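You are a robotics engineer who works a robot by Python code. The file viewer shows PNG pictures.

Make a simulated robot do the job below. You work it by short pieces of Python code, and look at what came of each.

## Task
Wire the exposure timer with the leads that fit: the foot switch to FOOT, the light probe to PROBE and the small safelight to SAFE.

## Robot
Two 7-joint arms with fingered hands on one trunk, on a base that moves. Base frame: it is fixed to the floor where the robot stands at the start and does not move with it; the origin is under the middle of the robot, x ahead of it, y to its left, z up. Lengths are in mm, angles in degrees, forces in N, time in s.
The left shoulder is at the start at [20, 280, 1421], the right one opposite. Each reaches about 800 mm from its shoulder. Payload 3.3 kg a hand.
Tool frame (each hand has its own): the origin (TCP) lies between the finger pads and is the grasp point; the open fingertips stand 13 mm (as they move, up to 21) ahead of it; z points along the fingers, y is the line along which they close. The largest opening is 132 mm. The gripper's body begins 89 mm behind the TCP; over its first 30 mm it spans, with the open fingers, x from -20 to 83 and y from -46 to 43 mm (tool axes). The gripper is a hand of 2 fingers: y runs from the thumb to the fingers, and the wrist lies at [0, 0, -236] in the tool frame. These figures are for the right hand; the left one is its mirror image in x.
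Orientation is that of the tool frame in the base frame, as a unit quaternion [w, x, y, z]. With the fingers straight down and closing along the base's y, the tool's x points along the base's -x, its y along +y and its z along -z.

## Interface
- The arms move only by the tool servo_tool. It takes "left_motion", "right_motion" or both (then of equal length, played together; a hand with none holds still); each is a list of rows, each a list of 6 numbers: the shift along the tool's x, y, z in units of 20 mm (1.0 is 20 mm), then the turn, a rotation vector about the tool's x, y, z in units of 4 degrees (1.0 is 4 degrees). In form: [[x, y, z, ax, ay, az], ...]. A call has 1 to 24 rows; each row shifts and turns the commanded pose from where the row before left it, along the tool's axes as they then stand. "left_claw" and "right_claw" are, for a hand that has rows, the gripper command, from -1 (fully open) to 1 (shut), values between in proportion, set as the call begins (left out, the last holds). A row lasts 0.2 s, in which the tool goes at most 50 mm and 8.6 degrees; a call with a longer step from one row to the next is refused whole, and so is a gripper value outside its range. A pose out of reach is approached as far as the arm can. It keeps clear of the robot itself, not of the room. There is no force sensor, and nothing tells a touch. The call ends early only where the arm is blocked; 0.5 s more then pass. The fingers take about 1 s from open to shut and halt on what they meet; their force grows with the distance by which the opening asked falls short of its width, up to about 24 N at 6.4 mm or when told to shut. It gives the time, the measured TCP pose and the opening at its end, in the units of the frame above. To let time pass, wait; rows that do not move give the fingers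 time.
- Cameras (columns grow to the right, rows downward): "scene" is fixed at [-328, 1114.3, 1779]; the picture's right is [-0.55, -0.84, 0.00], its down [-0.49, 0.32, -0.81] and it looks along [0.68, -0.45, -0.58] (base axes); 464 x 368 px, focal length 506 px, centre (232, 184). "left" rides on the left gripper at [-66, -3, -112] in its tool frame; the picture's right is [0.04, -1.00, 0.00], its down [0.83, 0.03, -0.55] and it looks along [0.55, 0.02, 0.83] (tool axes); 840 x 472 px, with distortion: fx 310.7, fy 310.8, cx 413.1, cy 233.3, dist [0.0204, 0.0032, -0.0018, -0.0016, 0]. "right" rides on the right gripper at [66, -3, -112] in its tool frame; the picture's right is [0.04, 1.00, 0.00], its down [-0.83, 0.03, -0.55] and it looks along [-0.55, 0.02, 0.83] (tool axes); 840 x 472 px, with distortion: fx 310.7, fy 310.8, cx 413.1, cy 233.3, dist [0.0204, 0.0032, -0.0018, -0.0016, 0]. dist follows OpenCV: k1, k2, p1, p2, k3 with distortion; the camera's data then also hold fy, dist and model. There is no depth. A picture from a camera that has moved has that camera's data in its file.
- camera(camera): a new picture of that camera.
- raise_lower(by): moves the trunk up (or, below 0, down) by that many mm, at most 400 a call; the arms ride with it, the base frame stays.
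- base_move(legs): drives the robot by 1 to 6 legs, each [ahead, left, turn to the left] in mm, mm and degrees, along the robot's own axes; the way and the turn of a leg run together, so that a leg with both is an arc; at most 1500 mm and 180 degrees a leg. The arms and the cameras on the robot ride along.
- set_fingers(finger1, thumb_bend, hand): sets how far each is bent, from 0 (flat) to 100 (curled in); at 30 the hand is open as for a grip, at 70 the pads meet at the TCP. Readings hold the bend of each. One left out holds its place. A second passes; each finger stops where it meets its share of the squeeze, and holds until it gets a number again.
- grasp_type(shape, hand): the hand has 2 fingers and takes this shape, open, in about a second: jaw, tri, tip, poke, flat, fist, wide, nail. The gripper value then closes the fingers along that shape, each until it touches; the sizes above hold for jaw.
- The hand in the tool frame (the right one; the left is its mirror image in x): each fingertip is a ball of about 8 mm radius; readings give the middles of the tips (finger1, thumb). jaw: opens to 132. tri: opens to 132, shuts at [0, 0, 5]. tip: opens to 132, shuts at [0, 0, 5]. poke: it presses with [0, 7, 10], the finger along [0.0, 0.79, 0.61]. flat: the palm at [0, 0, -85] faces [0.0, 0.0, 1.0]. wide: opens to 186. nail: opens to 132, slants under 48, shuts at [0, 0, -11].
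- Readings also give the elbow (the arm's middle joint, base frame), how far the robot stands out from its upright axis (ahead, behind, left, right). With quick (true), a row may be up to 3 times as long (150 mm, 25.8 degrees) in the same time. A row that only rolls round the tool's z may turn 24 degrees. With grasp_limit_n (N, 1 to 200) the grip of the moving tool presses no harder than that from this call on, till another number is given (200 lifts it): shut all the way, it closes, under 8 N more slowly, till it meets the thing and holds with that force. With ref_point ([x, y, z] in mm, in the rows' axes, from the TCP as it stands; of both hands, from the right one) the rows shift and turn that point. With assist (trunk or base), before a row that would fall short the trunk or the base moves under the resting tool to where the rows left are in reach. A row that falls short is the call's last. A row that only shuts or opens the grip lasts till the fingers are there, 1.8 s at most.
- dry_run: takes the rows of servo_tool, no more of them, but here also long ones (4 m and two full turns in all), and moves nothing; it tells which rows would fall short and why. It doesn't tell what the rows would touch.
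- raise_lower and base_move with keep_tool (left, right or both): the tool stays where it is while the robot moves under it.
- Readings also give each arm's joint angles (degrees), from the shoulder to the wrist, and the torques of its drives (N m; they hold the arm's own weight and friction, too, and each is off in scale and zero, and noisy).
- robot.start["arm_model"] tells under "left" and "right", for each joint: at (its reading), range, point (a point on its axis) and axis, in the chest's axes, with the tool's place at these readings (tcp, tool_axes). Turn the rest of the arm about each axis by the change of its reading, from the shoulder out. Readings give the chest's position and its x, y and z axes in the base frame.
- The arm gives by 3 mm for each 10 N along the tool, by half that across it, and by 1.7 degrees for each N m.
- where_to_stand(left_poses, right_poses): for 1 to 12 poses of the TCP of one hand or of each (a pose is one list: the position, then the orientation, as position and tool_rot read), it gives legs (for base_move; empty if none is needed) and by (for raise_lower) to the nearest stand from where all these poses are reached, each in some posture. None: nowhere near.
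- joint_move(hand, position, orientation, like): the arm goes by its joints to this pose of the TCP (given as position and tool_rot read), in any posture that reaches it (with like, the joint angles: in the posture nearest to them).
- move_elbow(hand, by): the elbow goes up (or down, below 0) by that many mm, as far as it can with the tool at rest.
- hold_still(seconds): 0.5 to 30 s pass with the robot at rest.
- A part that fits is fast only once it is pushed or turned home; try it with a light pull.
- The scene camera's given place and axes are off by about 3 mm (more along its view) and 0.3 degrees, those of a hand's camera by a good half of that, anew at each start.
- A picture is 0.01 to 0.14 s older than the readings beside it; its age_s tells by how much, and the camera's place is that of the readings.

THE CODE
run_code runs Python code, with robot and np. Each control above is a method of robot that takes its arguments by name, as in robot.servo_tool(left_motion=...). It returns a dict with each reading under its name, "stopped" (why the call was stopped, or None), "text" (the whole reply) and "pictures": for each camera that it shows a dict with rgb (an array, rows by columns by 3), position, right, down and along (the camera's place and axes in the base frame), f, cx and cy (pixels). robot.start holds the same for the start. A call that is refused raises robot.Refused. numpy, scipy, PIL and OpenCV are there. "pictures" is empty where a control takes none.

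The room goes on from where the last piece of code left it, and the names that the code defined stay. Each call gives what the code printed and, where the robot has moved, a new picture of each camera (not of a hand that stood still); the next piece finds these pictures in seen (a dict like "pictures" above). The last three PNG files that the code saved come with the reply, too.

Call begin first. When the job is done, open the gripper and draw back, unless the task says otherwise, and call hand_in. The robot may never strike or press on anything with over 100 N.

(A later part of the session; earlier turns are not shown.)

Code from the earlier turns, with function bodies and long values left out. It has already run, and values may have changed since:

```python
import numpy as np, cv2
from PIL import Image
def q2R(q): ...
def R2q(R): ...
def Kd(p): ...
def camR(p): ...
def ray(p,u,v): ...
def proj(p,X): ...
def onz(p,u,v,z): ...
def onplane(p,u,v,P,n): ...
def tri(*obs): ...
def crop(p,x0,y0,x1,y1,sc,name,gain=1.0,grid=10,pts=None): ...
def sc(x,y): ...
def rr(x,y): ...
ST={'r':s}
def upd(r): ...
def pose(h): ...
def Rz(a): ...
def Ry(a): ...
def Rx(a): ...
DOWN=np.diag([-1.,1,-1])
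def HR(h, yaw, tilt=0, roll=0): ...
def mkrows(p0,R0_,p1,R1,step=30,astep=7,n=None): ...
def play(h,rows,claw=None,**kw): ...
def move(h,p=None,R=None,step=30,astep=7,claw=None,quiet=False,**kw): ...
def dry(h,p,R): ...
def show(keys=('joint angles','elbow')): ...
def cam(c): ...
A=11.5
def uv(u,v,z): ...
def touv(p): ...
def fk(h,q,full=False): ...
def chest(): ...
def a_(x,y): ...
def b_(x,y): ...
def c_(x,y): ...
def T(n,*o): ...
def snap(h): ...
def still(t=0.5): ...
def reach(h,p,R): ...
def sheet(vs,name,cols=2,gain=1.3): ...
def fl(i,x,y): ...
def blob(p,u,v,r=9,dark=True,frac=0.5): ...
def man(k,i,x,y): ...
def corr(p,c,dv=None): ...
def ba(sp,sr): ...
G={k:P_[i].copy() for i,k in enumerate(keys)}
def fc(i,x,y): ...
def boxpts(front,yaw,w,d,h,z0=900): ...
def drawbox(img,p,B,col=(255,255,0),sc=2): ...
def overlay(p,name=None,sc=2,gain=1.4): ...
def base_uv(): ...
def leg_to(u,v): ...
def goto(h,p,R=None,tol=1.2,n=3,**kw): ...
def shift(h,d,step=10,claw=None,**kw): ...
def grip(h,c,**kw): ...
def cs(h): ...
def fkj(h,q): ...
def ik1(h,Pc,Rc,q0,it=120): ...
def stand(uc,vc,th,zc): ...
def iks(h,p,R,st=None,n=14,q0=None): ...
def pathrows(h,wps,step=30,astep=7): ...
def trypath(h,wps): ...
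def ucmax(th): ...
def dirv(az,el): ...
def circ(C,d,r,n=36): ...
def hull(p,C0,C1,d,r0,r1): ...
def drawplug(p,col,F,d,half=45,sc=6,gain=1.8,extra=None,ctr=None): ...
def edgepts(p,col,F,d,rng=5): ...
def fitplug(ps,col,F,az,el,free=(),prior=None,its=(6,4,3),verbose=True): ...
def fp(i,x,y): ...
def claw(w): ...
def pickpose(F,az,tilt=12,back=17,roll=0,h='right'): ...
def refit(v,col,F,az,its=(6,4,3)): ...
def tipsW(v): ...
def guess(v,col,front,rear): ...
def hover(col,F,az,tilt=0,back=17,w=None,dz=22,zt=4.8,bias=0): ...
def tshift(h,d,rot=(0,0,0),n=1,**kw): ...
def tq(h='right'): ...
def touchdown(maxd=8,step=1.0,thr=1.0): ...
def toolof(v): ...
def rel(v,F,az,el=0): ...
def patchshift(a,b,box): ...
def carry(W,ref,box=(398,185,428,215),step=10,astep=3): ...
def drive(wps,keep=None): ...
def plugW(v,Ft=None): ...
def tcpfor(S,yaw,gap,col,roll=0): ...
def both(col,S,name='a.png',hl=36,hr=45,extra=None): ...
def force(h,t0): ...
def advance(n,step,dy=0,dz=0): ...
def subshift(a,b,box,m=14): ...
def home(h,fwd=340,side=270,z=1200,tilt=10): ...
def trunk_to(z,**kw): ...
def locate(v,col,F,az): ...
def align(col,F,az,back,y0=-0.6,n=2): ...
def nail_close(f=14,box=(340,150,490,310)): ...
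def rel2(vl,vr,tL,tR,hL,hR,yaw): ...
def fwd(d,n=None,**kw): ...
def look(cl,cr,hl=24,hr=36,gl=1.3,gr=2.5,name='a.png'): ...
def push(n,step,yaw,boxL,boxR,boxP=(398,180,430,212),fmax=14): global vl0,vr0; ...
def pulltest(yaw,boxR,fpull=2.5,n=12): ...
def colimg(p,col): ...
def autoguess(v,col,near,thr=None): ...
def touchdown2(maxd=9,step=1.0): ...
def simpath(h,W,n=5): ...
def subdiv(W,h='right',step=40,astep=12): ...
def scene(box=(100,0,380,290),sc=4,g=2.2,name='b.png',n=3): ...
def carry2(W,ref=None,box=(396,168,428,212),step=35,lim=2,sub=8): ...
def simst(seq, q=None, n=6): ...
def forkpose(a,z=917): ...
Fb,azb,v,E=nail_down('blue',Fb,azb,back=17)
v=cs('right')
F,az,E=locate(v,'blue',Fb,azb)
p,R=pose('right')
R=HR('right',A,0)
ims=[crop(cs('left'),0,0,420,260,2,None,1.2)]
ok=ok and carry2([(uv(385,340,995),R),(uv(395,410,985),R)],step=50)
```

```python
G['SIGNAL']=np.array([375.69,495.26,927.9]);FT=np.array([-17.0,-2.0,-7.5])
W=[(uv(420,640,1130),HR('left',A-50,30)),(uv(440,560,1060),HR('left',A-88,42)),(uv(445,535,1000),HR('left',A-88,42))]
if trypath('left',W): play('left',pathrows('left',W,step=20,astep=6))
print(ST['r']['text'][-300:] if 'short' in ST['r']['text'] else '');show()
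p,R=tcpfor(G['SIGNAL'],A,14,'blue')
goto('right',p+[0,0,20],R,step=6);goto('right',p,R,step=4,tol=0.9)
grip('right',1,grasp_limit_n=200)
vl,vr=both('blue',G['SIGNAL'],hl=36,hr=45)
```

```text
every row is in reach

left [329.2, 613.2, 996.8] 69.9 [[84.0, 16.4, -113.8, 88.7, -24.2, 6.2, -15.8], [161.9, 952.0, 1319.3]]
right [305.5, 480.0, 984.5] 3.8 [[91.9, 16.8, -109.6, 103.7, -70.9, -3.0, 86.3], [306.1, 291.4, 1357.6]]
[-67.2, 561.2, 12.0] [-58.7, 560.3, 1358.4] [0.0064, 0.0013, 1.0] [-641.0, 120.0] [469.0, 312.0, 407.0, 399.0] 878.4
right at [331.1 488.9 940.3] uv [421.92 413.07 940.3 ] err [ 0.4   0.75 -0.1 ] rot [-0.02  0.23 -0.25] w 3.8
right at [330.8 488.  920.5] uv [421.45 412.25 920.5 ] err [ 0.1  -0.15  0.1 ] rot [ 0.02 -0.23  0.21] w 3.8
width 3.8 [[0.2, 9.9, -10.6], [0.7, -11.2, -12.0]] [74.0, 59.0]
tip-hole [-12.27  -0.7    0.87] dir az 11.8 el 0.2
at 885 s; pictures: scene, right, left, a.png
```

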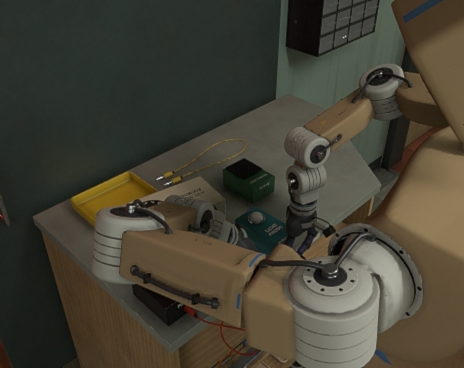

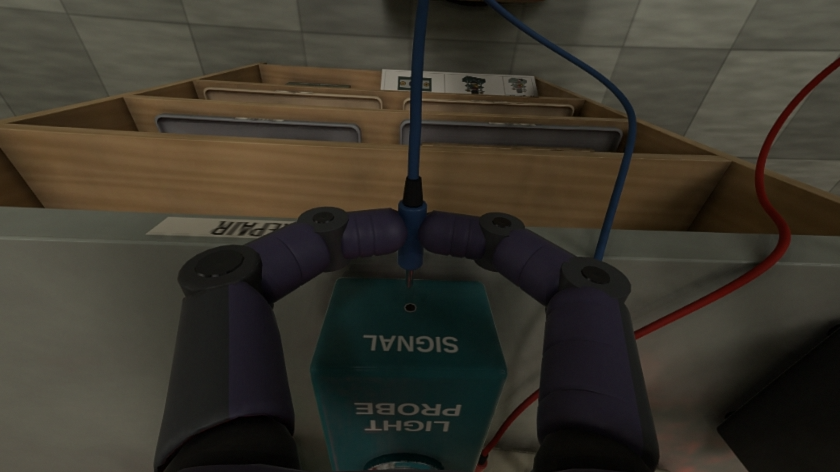

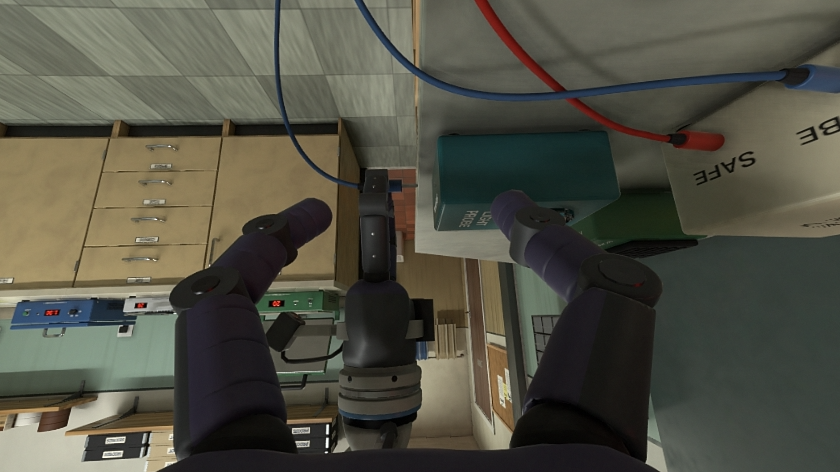

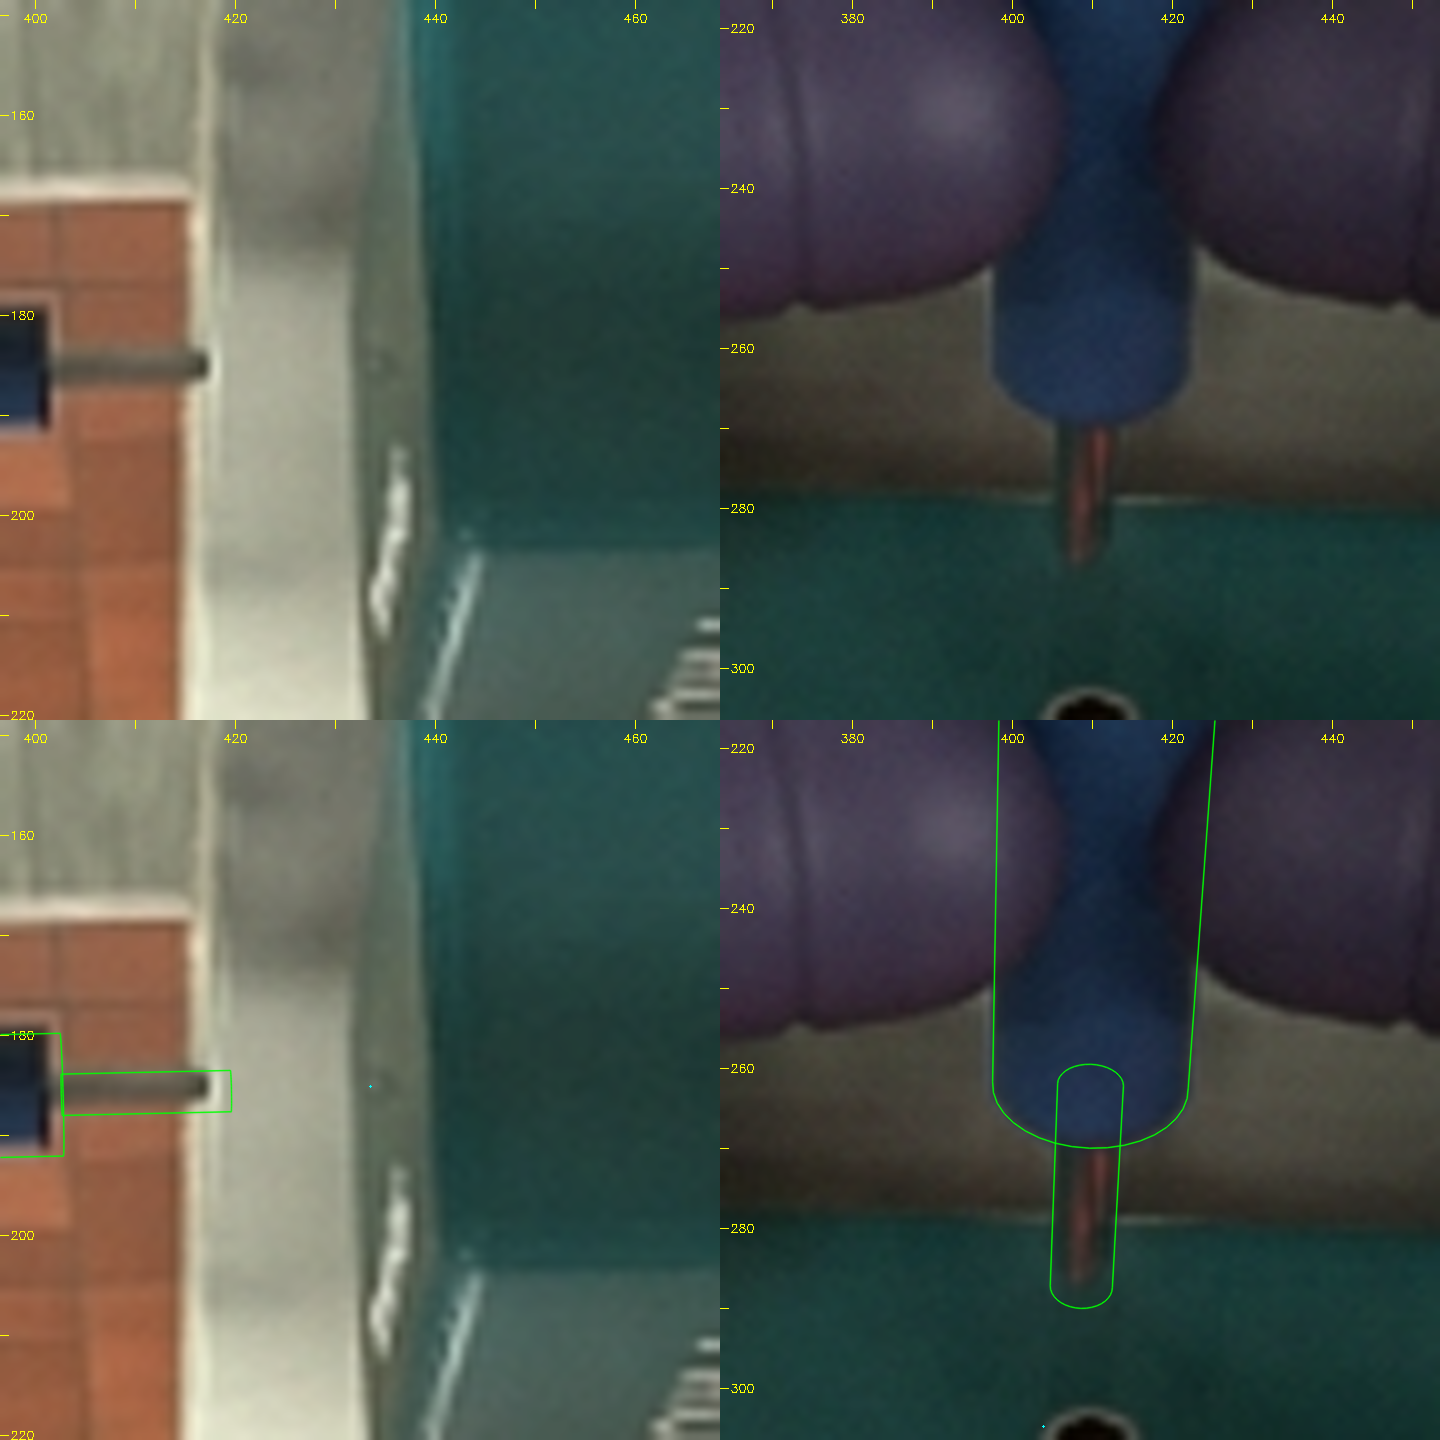

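```python
shift('left',uv(-22,0,0),step=6);still(0.6)
vl=cs('left');c=proj(vl,G['SIGNAL'])[0]
vl,vr=look(c+[-8,0],(410,296),hl=18,hr=24,gl=1.8,gr=3)
crop(vr,290,260,530,472,4,'b.png',2.5)
```

```text
left shift asked [-21.56  -4.39   0.  ] got [-20.8  -4.8   1.6] at [308.5 608.5 998.4] w 69.9
at 886 s; pictures: scene, left, a.png, b.png
```

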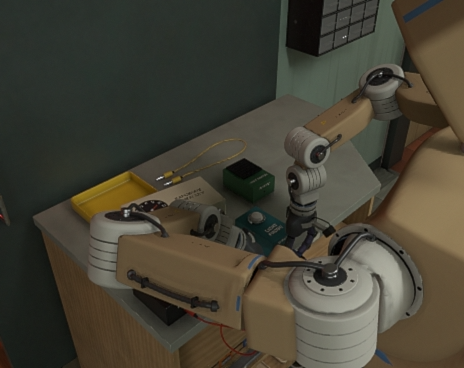

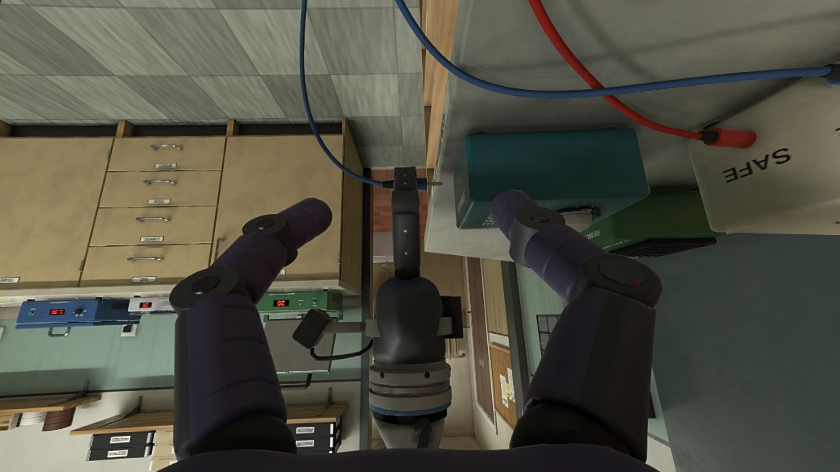

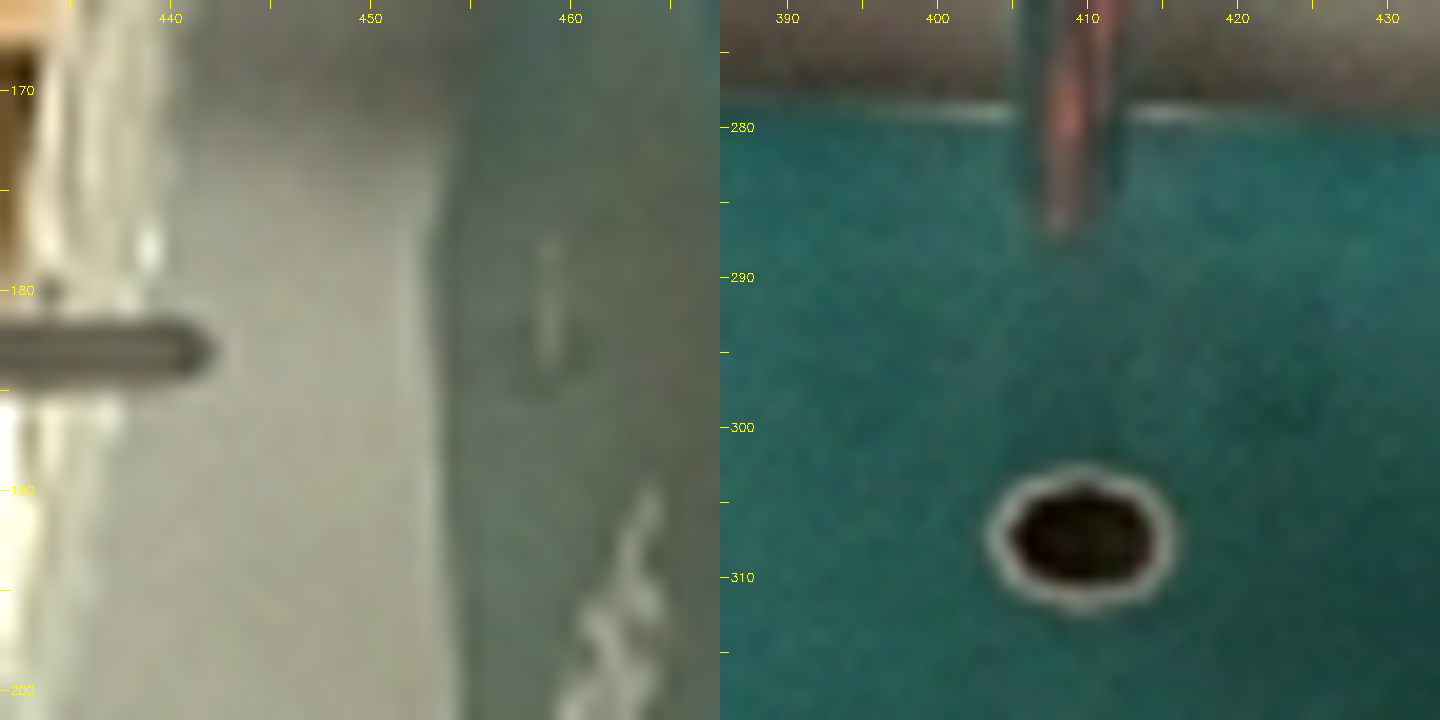

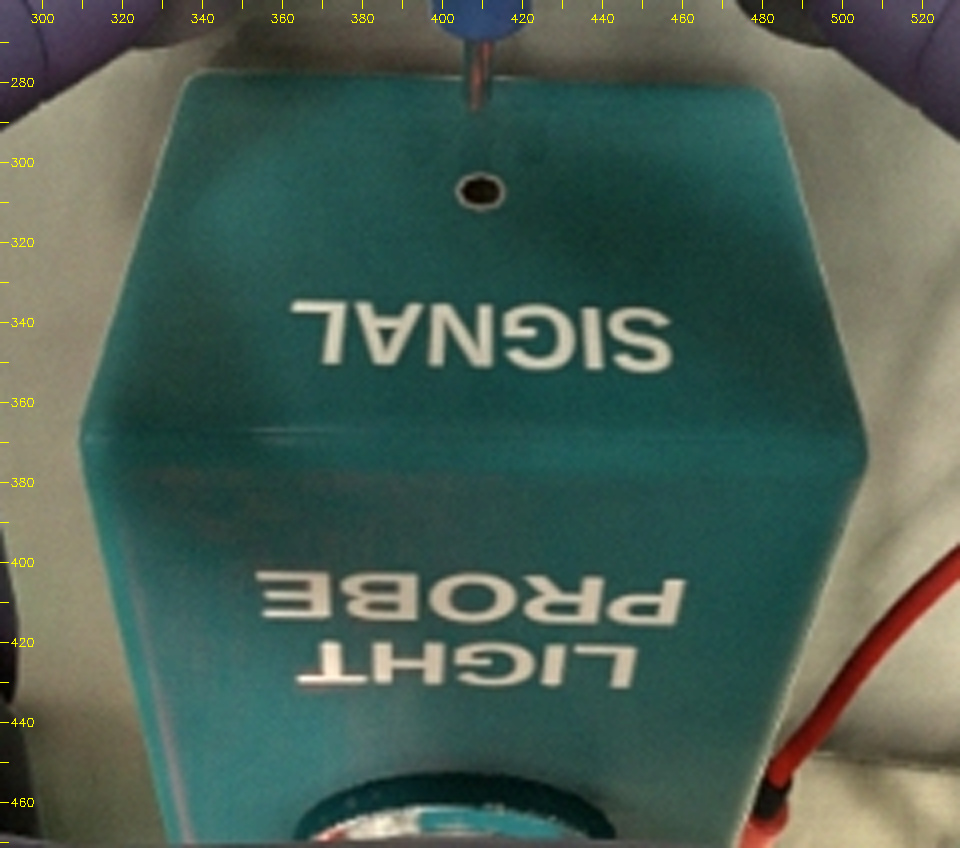

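```python
a,b=onz(vr,338,277.3,903.5),onz(vr,482,281.5,903.5);print(np.degrees(np.arctan2(*(b-a)[[1,0]]))-90,touv(a),touv(b))
a,b=onz(vr,309.5,369,954),onz(vr,506.5,374.5,954);print(np.degrees(np.arctan2(*(b-a)[[1,0]]))-90,touv(a),touv(b))
d=rel2(vl,vr,(442.3,183.0),(408.5,286.7),(459,180.6),(409.6,307.4),A)
fwd([d[0]-3.5,d[1],d[2]]);still(0.6)
vl,vr=look((455,181),(410,290),hl=15,hr=20,gl=1.8,gr=3)
```

```text
11.873902055361356 [472.66 374.   903.5 ] [472.15 453.14 903.5 ]
11.267679581344979 [478.94 371.81 954.  ] [479.28 455.44 954.  ]
tip [362.19 494.44 928.08] [0.95 0.95] hole [376.13 498.38 926.82] [1.03 1.03] hole-tip (fwd,left,up) [14.44  1.07 -1.27]
at 888 s; pictures: scene, right, a.png
```

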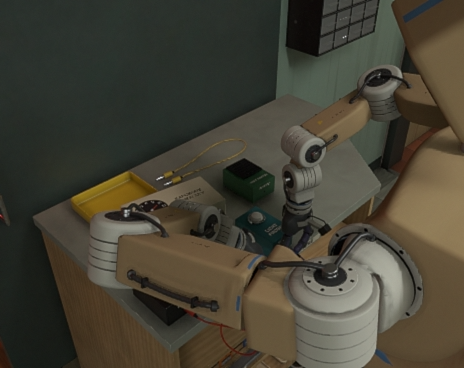

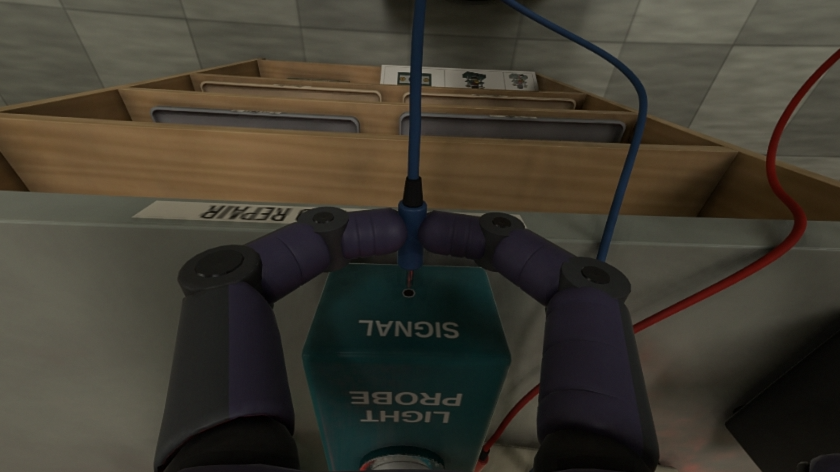

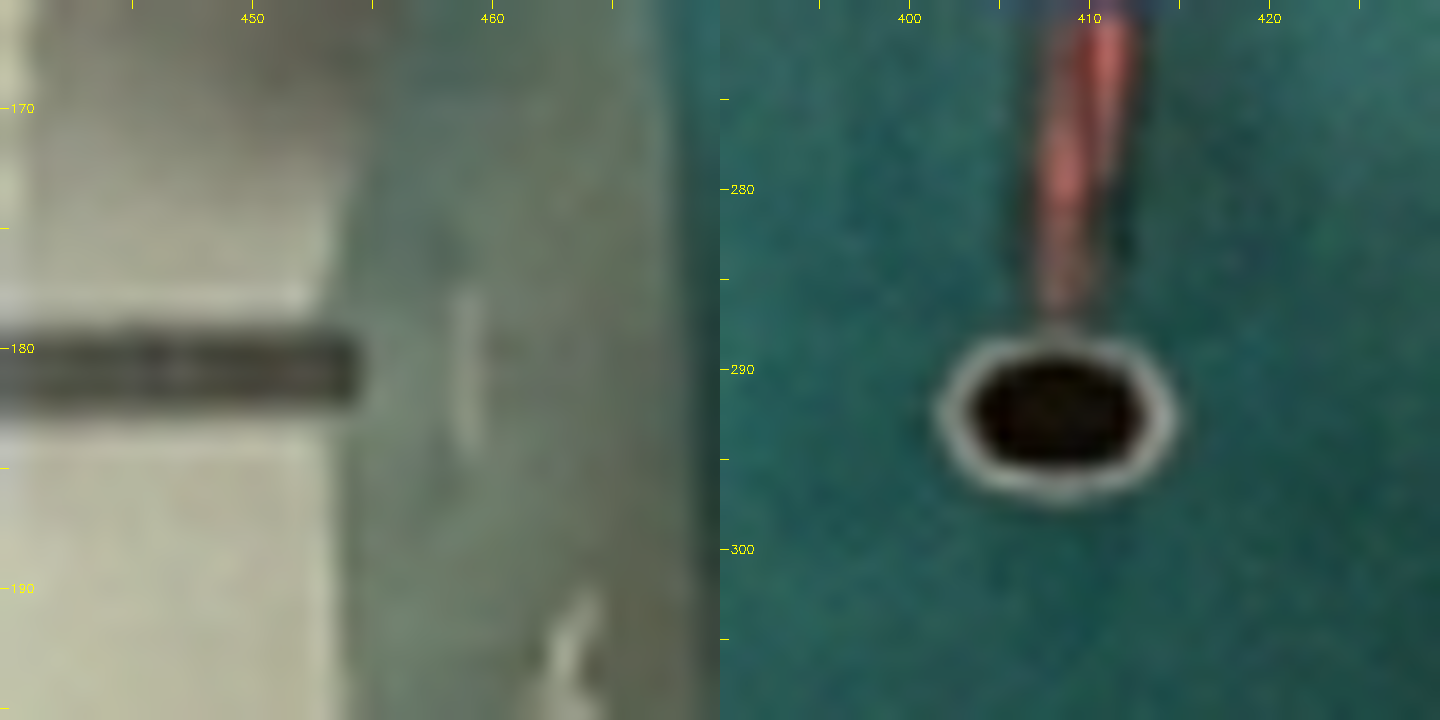

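```python
d=rel2(vl,vr,(454.8,181.0),(408.6,286.7),(459,181.0),(408.3,292.6),A)
T0=np.mean([ (still(0.5),tq('right'))[1] for i in range(2)],0)
vl0,vr0=vl,vr
push(4,1.9,A,(560,125,660,205),(355,315,465,345),fmax=2.5)
vl,vr=look((455,181),(410,282),hl=18,hr=24,gl=1.8,gr=3)
```

```text
tip [372.58 496.51 925.91] [0.22 0.22] hole [376.14 497.23 925.98] [0.19 0.19] hole-tip (fwd,left,up) [ 3.63 -0.    0.08]
F [-0.2  0.3 -1.5] box(L) [ 0.1  -0.03  1.  ] label(R) [ 1.41 -2.48  0.96] plug [-0.   -0.08  1.  ]
F [-0.1 -0.  -1.5] box(L) [ 0.07 -0.02  1.  ] label(R) [ 1.04 -8.81  0.97] plug [-0.05 -0.11  0.99]
F [ 0.  -0.1 -0.5] box(L) [ 0.09 -0.03  1.  ] label(R) [  0.9  -10.38   0.94] plug [-0.03 -0.16  0.98]
F [-2.3  1.  -0.9] box(L) [ 0.21 -0.14  1.  ] label(R) [  0.89 -12.85   0.94] plug [-0.01  0.08  0.98]
at 891 s; pictures: scene, right, a.png
```

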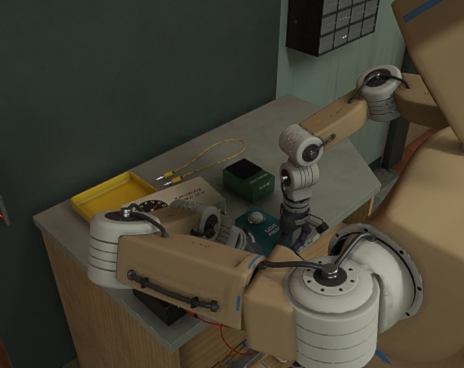

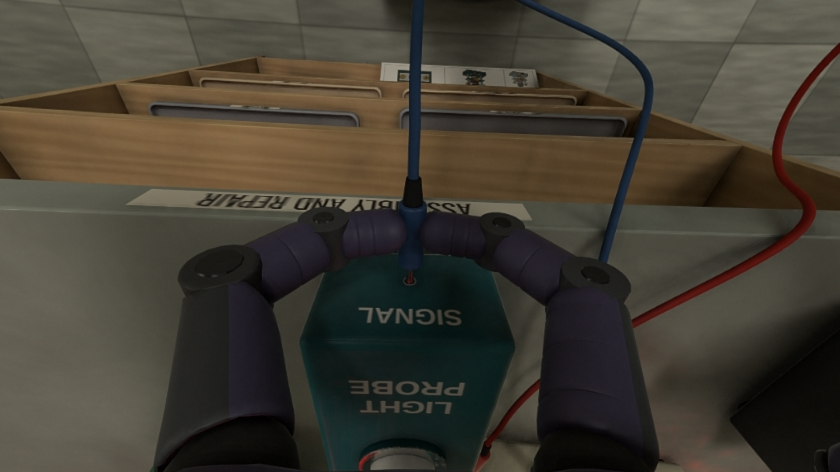

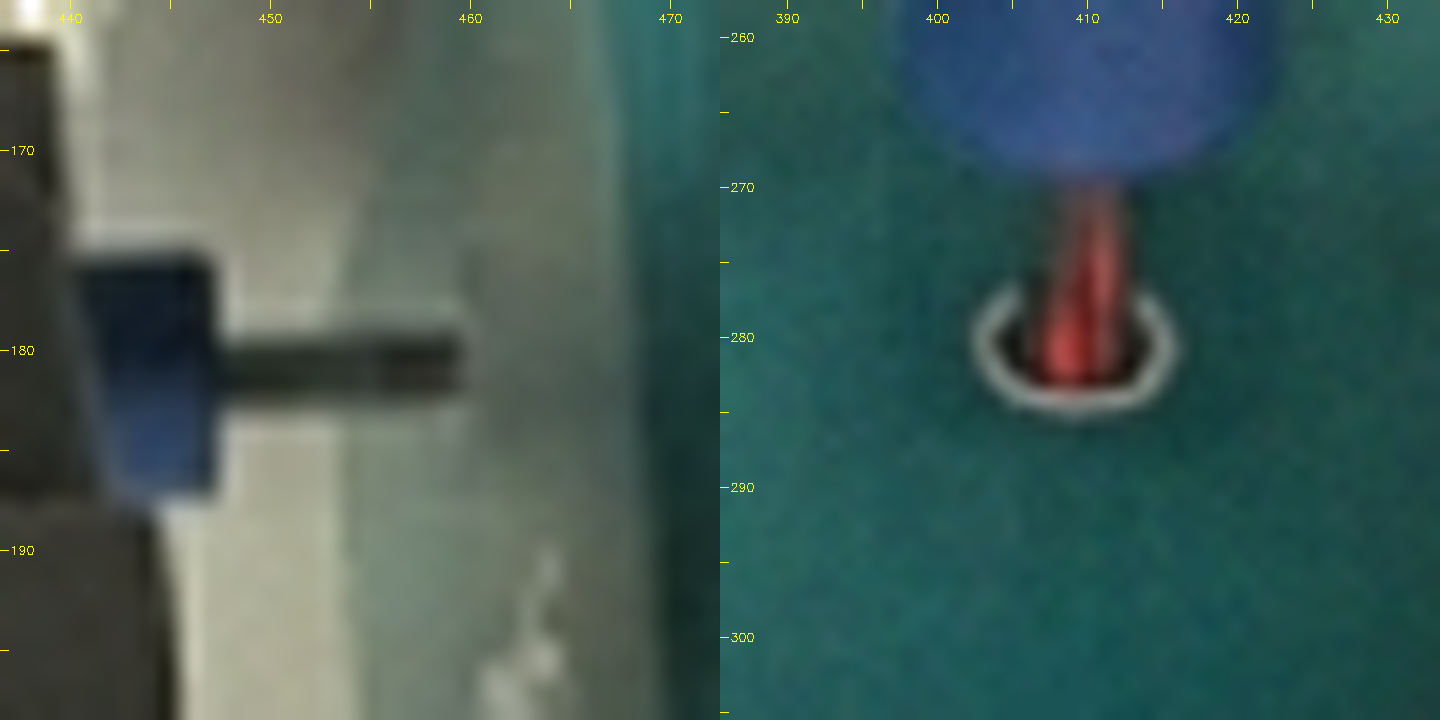

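```python
ref_in=cs('right');p_in=pose('right')
fwd([-18,0,0],n=6);print(subshift(vr0,cs('right'),(398,180,430,212)))
move('left',uv(430,560,1040),HR('left',A-88,42),step=10)
def backpose(u=607,v=405,z=945,roll=35,lean=8):
    R=Rz(A)@Rx(-roll)@Ry(-lean)@Rz(-180)@Rz(180)@DOWN
    return uv(u,v,z),R
pb,Rb=backpose();print(touv(pb-236*Rb[:,2]),touv(pb+Rb@np.array([-66,-3,-112])))
ql=np.array([84,16,-113,88,-24,6,-100.]);qr=np.array(ST['r']['right_joint angles'])
for st in [(90,560,-8,1320),(100,550,-10,1320),(90,560,-14,1320),(100,580,-14,1330),(110,560,-8,1330)]:
    a=iks('right',*p_in,st=st,q0=qr)[0];b=iks('left',pb,Rb,st=st,q0=ql)[0];print(st,a[0].round(),round(a[3],1),'|',b[0].round(),round(b[3],1))
```

```text
[0.09 0.1  0.99]
left at [ 308.8  634.5 1039.4] err [-0.92  0.01 -0.6 ] rot err [-0.11  0.19  0.17] w 69.9
[ 574.16  539.05 1136.44] [ 656.77  471.43 1045.1 ]
(90, 560, -8, 1320) [  89.    3. -113.   86.  -67.    1.   74.] 0.0 | [  78.  -16. -116.   27.  -32.   24. -109.] 0.0
(100, 550, -10, 1320) [  89.   -0. -113.   84.  -67.    1.   75.] 0.0 | [  77.   -4. -100.   44.  -40.    8. -117.] 0.0
(90, 560, -14, 1320) [  88.   -5. -113.   75.  -68.    4.   67.] 0.0 | [  76.    1.  -98.   47.  -40.    5. -116.] 0.0
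(100, 580, -14, 1330) [  87.   -0. -113.   80.  -67.    1.   67.] 0.0 | [  75.   -4.  -99.   42.  -39.    6. -116.] 0.0
(110, 560, -8, 1330) [  87.    4. -113.   90.  -66.   -3.   78.] 0.0 | [  76.  -10. -103.   37.  -38.   11. -117.] 0.0
at 894 s; pictures: scene, right, left
```

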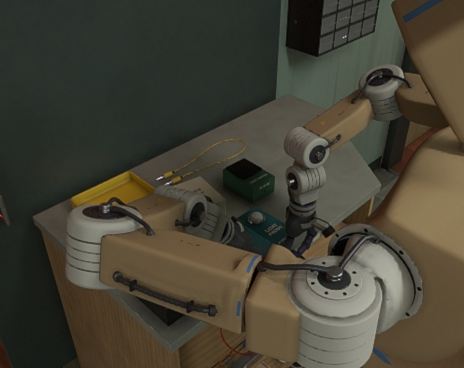

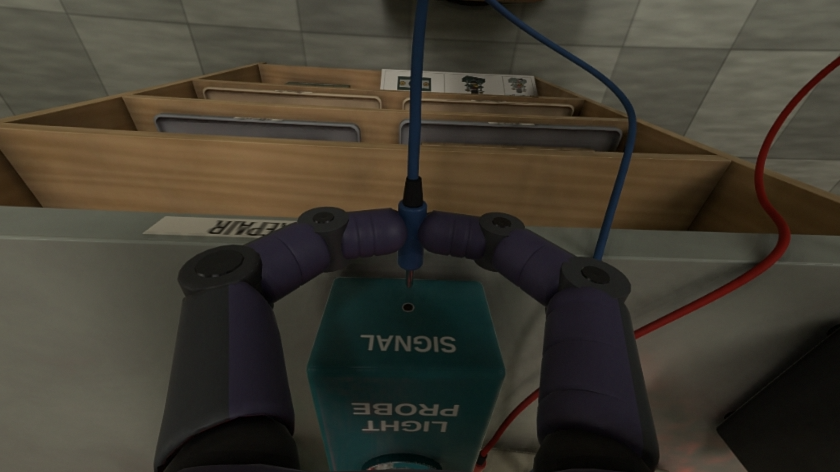

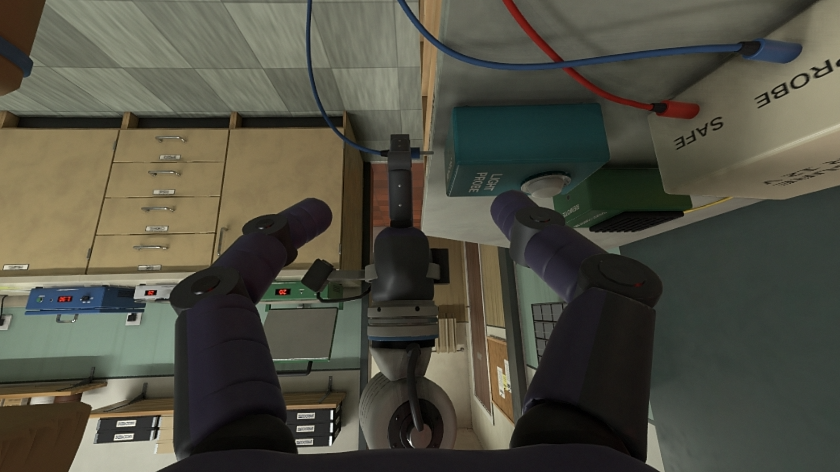

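```python
drive([(95,555,-13)],keep='both');trunk_to(1325,keep_tool='both');show()
def leftW(u=613):
    pb,Rb=backpose(u=u)
    return [(uv(500,570,1075),HR('left',A-115,35)),(uv(590,500,1060),backpose(roll=38,lean=12)[1]),(pb+uv(0,15,70),Rb),(pb,Rb)]
trypath('left',leftW())
```

```text
base [ 95.93 551.75 -13.  ] tool [424.22 412.81 921.3 ] [80.7, -3.2, -114.1, 77.7, -64.9, -4.5, 69.0] 3.3 t 897.9
left [308.4, 636.0, 1039.3] 69.9 [[93.9, 46.0, -113.1, 131.1, -29.4, -13.6, -2.1], [242.7, 1025.6, 1330.4]]
right [333.5, 489.1, 921.6] 3.3 [[86.2, -1.2, -109.6, 84.6, -70.1, -2.5, 73.2], [286.7, 304.6, 1296.4]]
[-16.0, 559.8, -1.5] [-9.7, 562.0, 1327.9] [0.008, 0.001, 1.0] [-607.0, 154.0] [396.0, 285.0, 542.0, 337.0] 899.4
every row is in reach
at 899 s; pictures: scene
```

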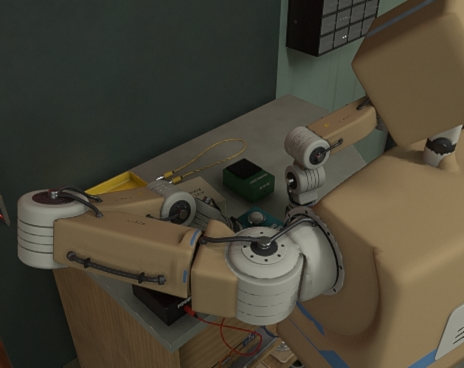

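```python
move('left',uv(423,535,1000),HR('left',A-88,42),step=10)
fwd([8,0,0]);still(0.6)
vl=cs('left');c=proj(vl,[376.14,497.23,926.3])[0];print(c)
vl,vr=look(c+[-5,0],(410,290),hl=15,hr=20,gl=1.8,gr=3)
```

```text
left at [ 309.2  606.3 1000.8] err [ 1.35 -2.29  0.8 ] rot err [ 0.11 -0.12  0.21] w 69.9
[459.21 177.68]
at 904 s; pictures: scene, right, left, a.png
```

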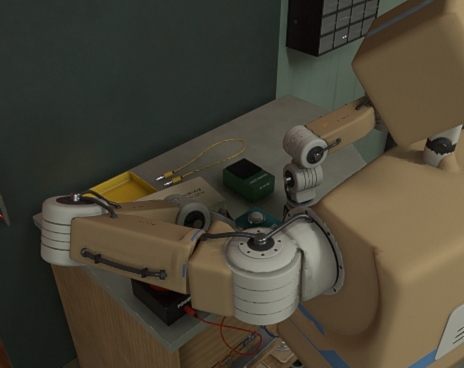

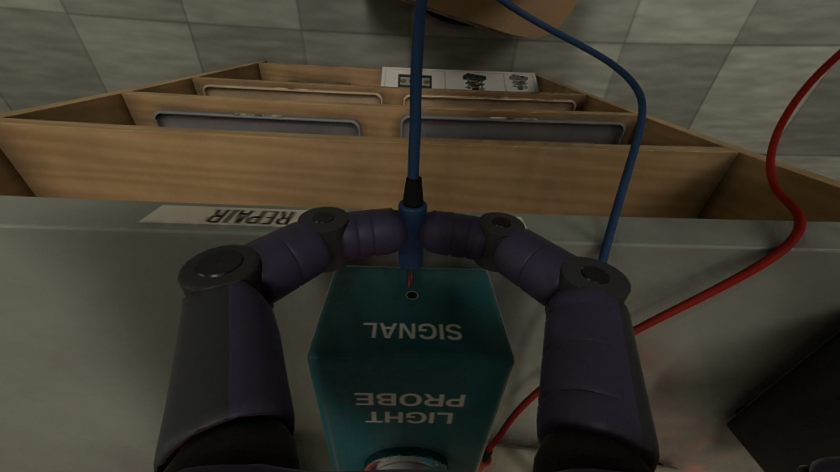

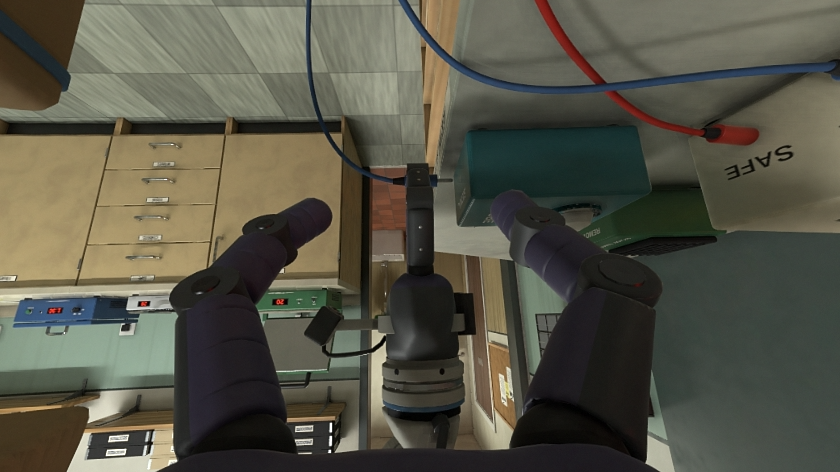

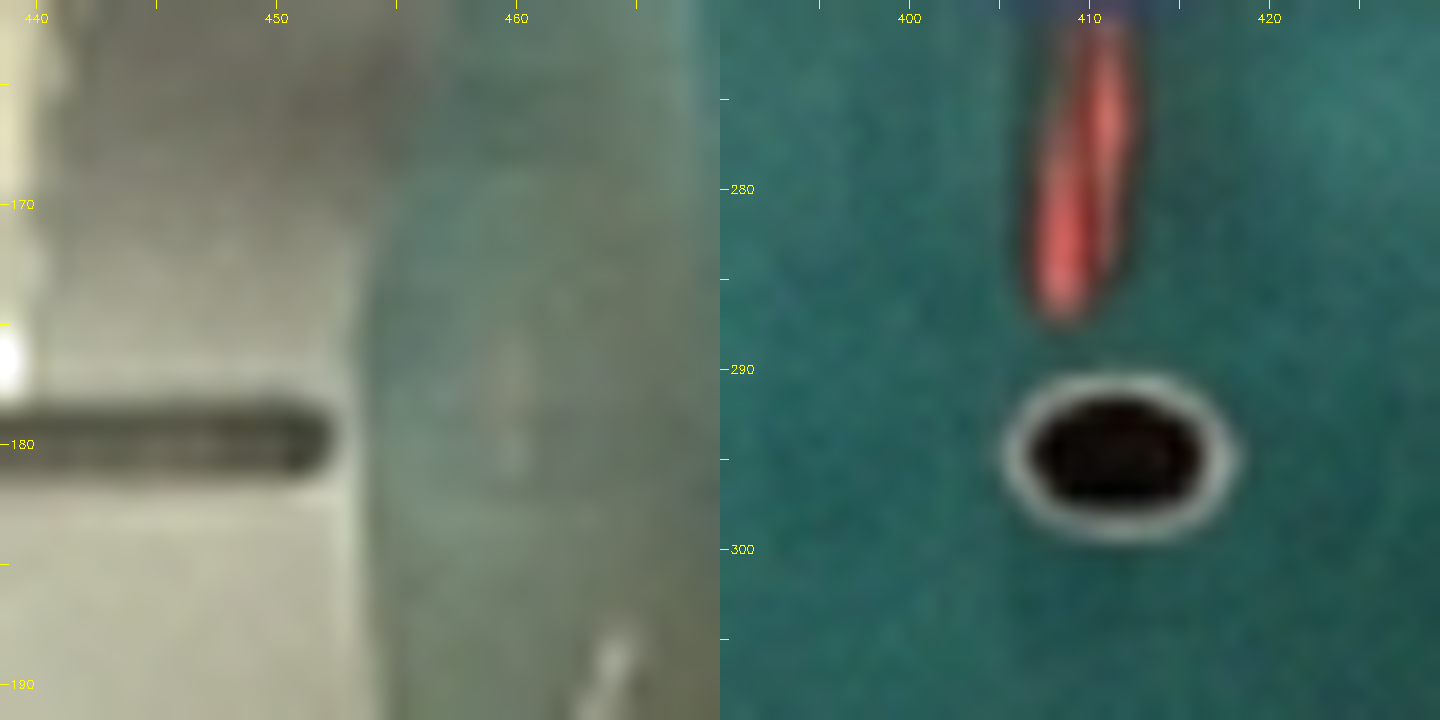

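```python
d=rel2(vl,vr,(452.6,179.7),(408.6,286.7),(459.8,178.6),(411.7,294.9),A)
fwd([d[0]-3.2,d[1],d[2]]);still(0.6)
vl,vr=look((455,179),(410,290),hl=15,hr=20,gl=1.8,gr=3,name='b.png');vr_al=vr
grip('left',claw(4))
W=leftW()[:3]
if trypath('left',W): play('left',pathrows('left',W,step=15,astep=6))
print(ST['r']['text'][-300:] if 'short' in ST['r']['text'] else '');show();print(touv(pose('left')[0]))
print(subshift(vr_al,cs('right'),(355,315,465,345)))
```

```text
tip [370.91 494.87 927.5 ] [0.04 0.04] hole [376.31 497.57 927.11] [0.25 0.25] hole-tip (fwd,left,up) [ 5.82  1.57 -0.39]
width 3.9 [[-0.3, 8.9, 5.5], [0.5, -10.0, 4.1]] [70.0, 69.0]
every row is in reach

left [515.3, 531.3, 1011.7] 3.8 [[97.6, 4.5, -124.3, 69.4, -23.5, 12.1, -86.9], [304.9, 831.0, 1349.6]]
right [341.6, 491.0, 920.8] 3.0 [[86.7, -2.1, -109.6, 81.8, -70.2, -1.1, 71.4], [287.4, 309.2, 1296.7]]
[-16.0, 559.8, -1.5] [-9.0, 560.0, 1323.9] [0.009, 0.0, 1.0] [-607.0, 154.0] [586.0, 285.0, 354.0, 337.0] 914.4
[ 610.88  417.9  1011.7 ]
[1.9  0.25 0.98]
at 914 s; pictures: scene, left, b.png
```

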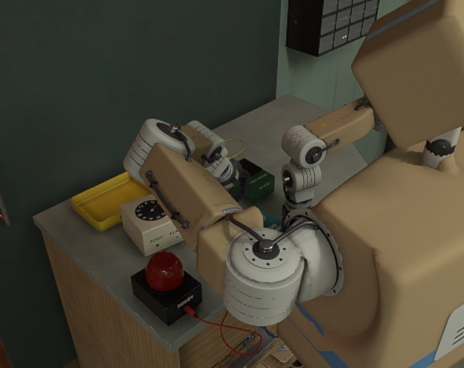

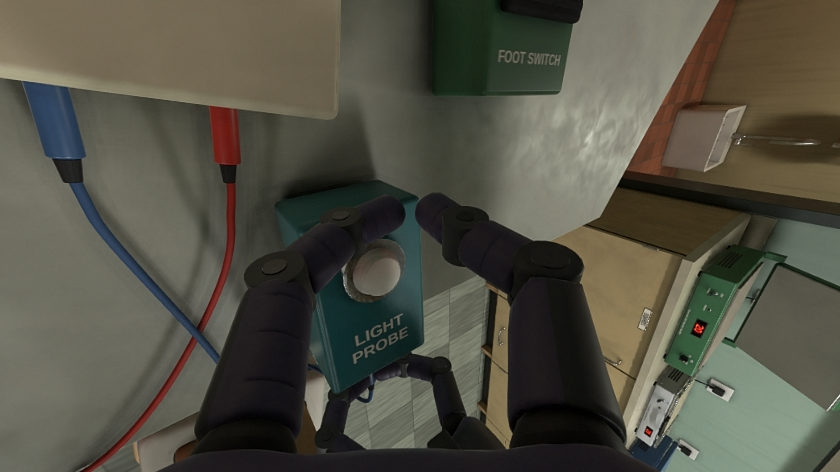

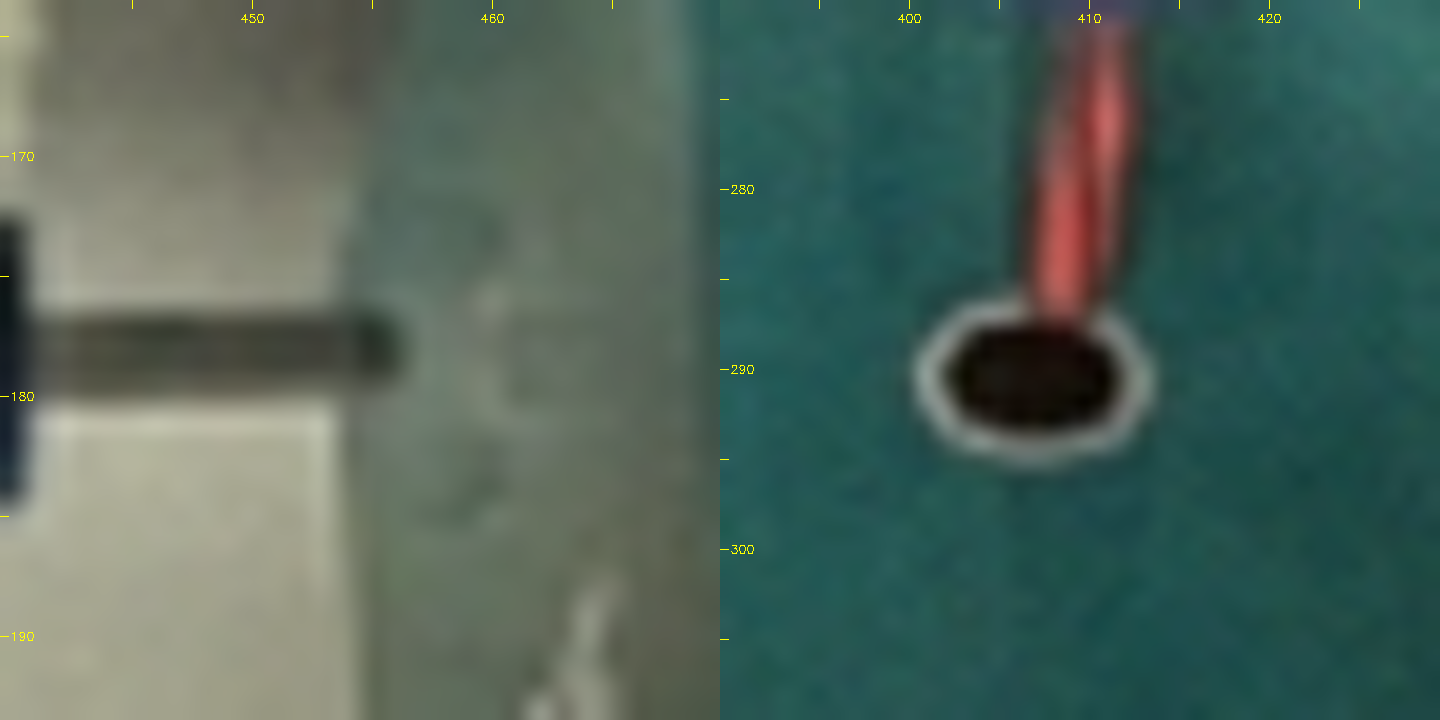

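```python
vl=cs('left');crop(vl,260,160,440,290,6,'a.png',2.2)
for px in [(285,199),(330,189.5),(376,180)]: print(touv(onz(vl,*px,903.5)))
print(touv(onz(vl,419,200,955)))
pb,Rb=backpose(u=619,v=411,z=946)
goto('left',pb+uv(0,4,28),Rb,step=8);print(ST['r']['text'][-300:] if 'short' in ST['r']['text'] else '')
```

```text
[596.77 444.67 903.5 ]
[596.8  413.45 903.5 ]
[596.6  376.06 903.5 ]
[593.34 372.01 955.  ]
left at [524.2 530.6 973.5] uv [619.46 415.44 973.5 ] err [ 0.36  0.52 -0.5 ] rot [-0.41 -0.01  0.06] w 3.8
at 917 s; pictures: scene, left, a.png
```

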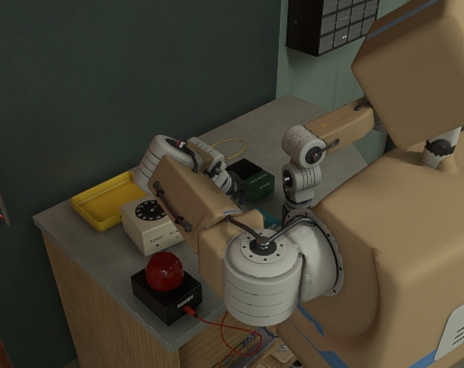

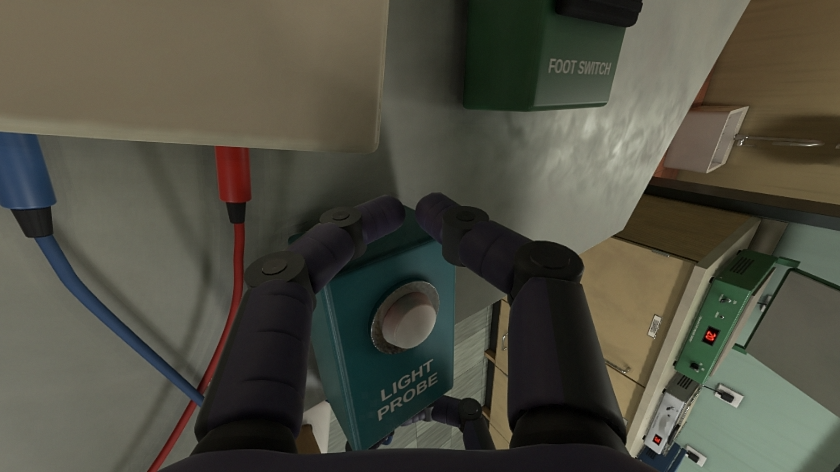

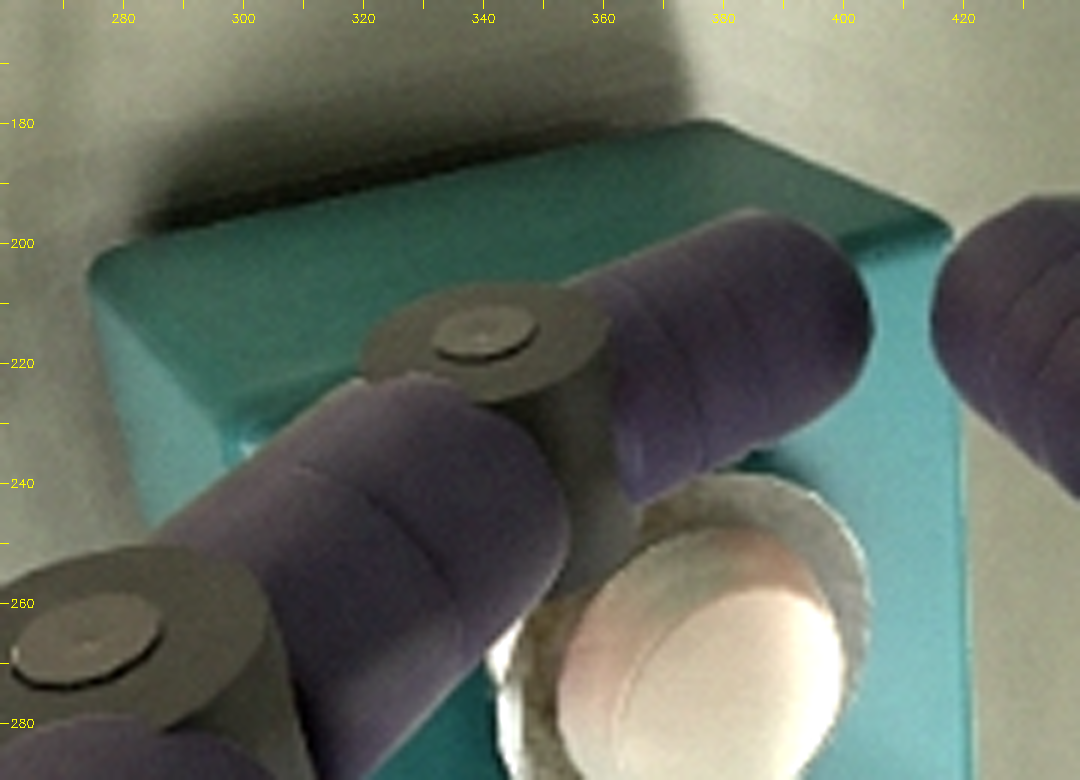

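```python
pb,Rb=backpose(u=621,v=369,z=943,lean=-1)
W=[(pb+uv(0,0,32),Rb),(pb,Rb),(pb+uv(-9,0,0),Rb)]
if trypath('left',W):
    for w in W: goto('left',*w,step=5)
    show()
v=cs('right');print(subshift(vr_al,v,(355,315,465,345)))
vl=cs('left');Image.fromarray(np.hstack([crop(vl,200,140,480,380,3,None,2.2),crop(v,374,254,446,326,10,None,3)])).save('a.png')
```

```text
left hand would fall short: row 8, 13, 15 (row 8: the arm is stretched; short by 5.0 mm and 1.0 degrees; the last pose is in reach with the trunk moved by -50.0 mm; with assist the robot looks for a place from which the rows are in reach)
[1.48 0.19 0.97]
at 917 s; pictures: scene, a.png
```

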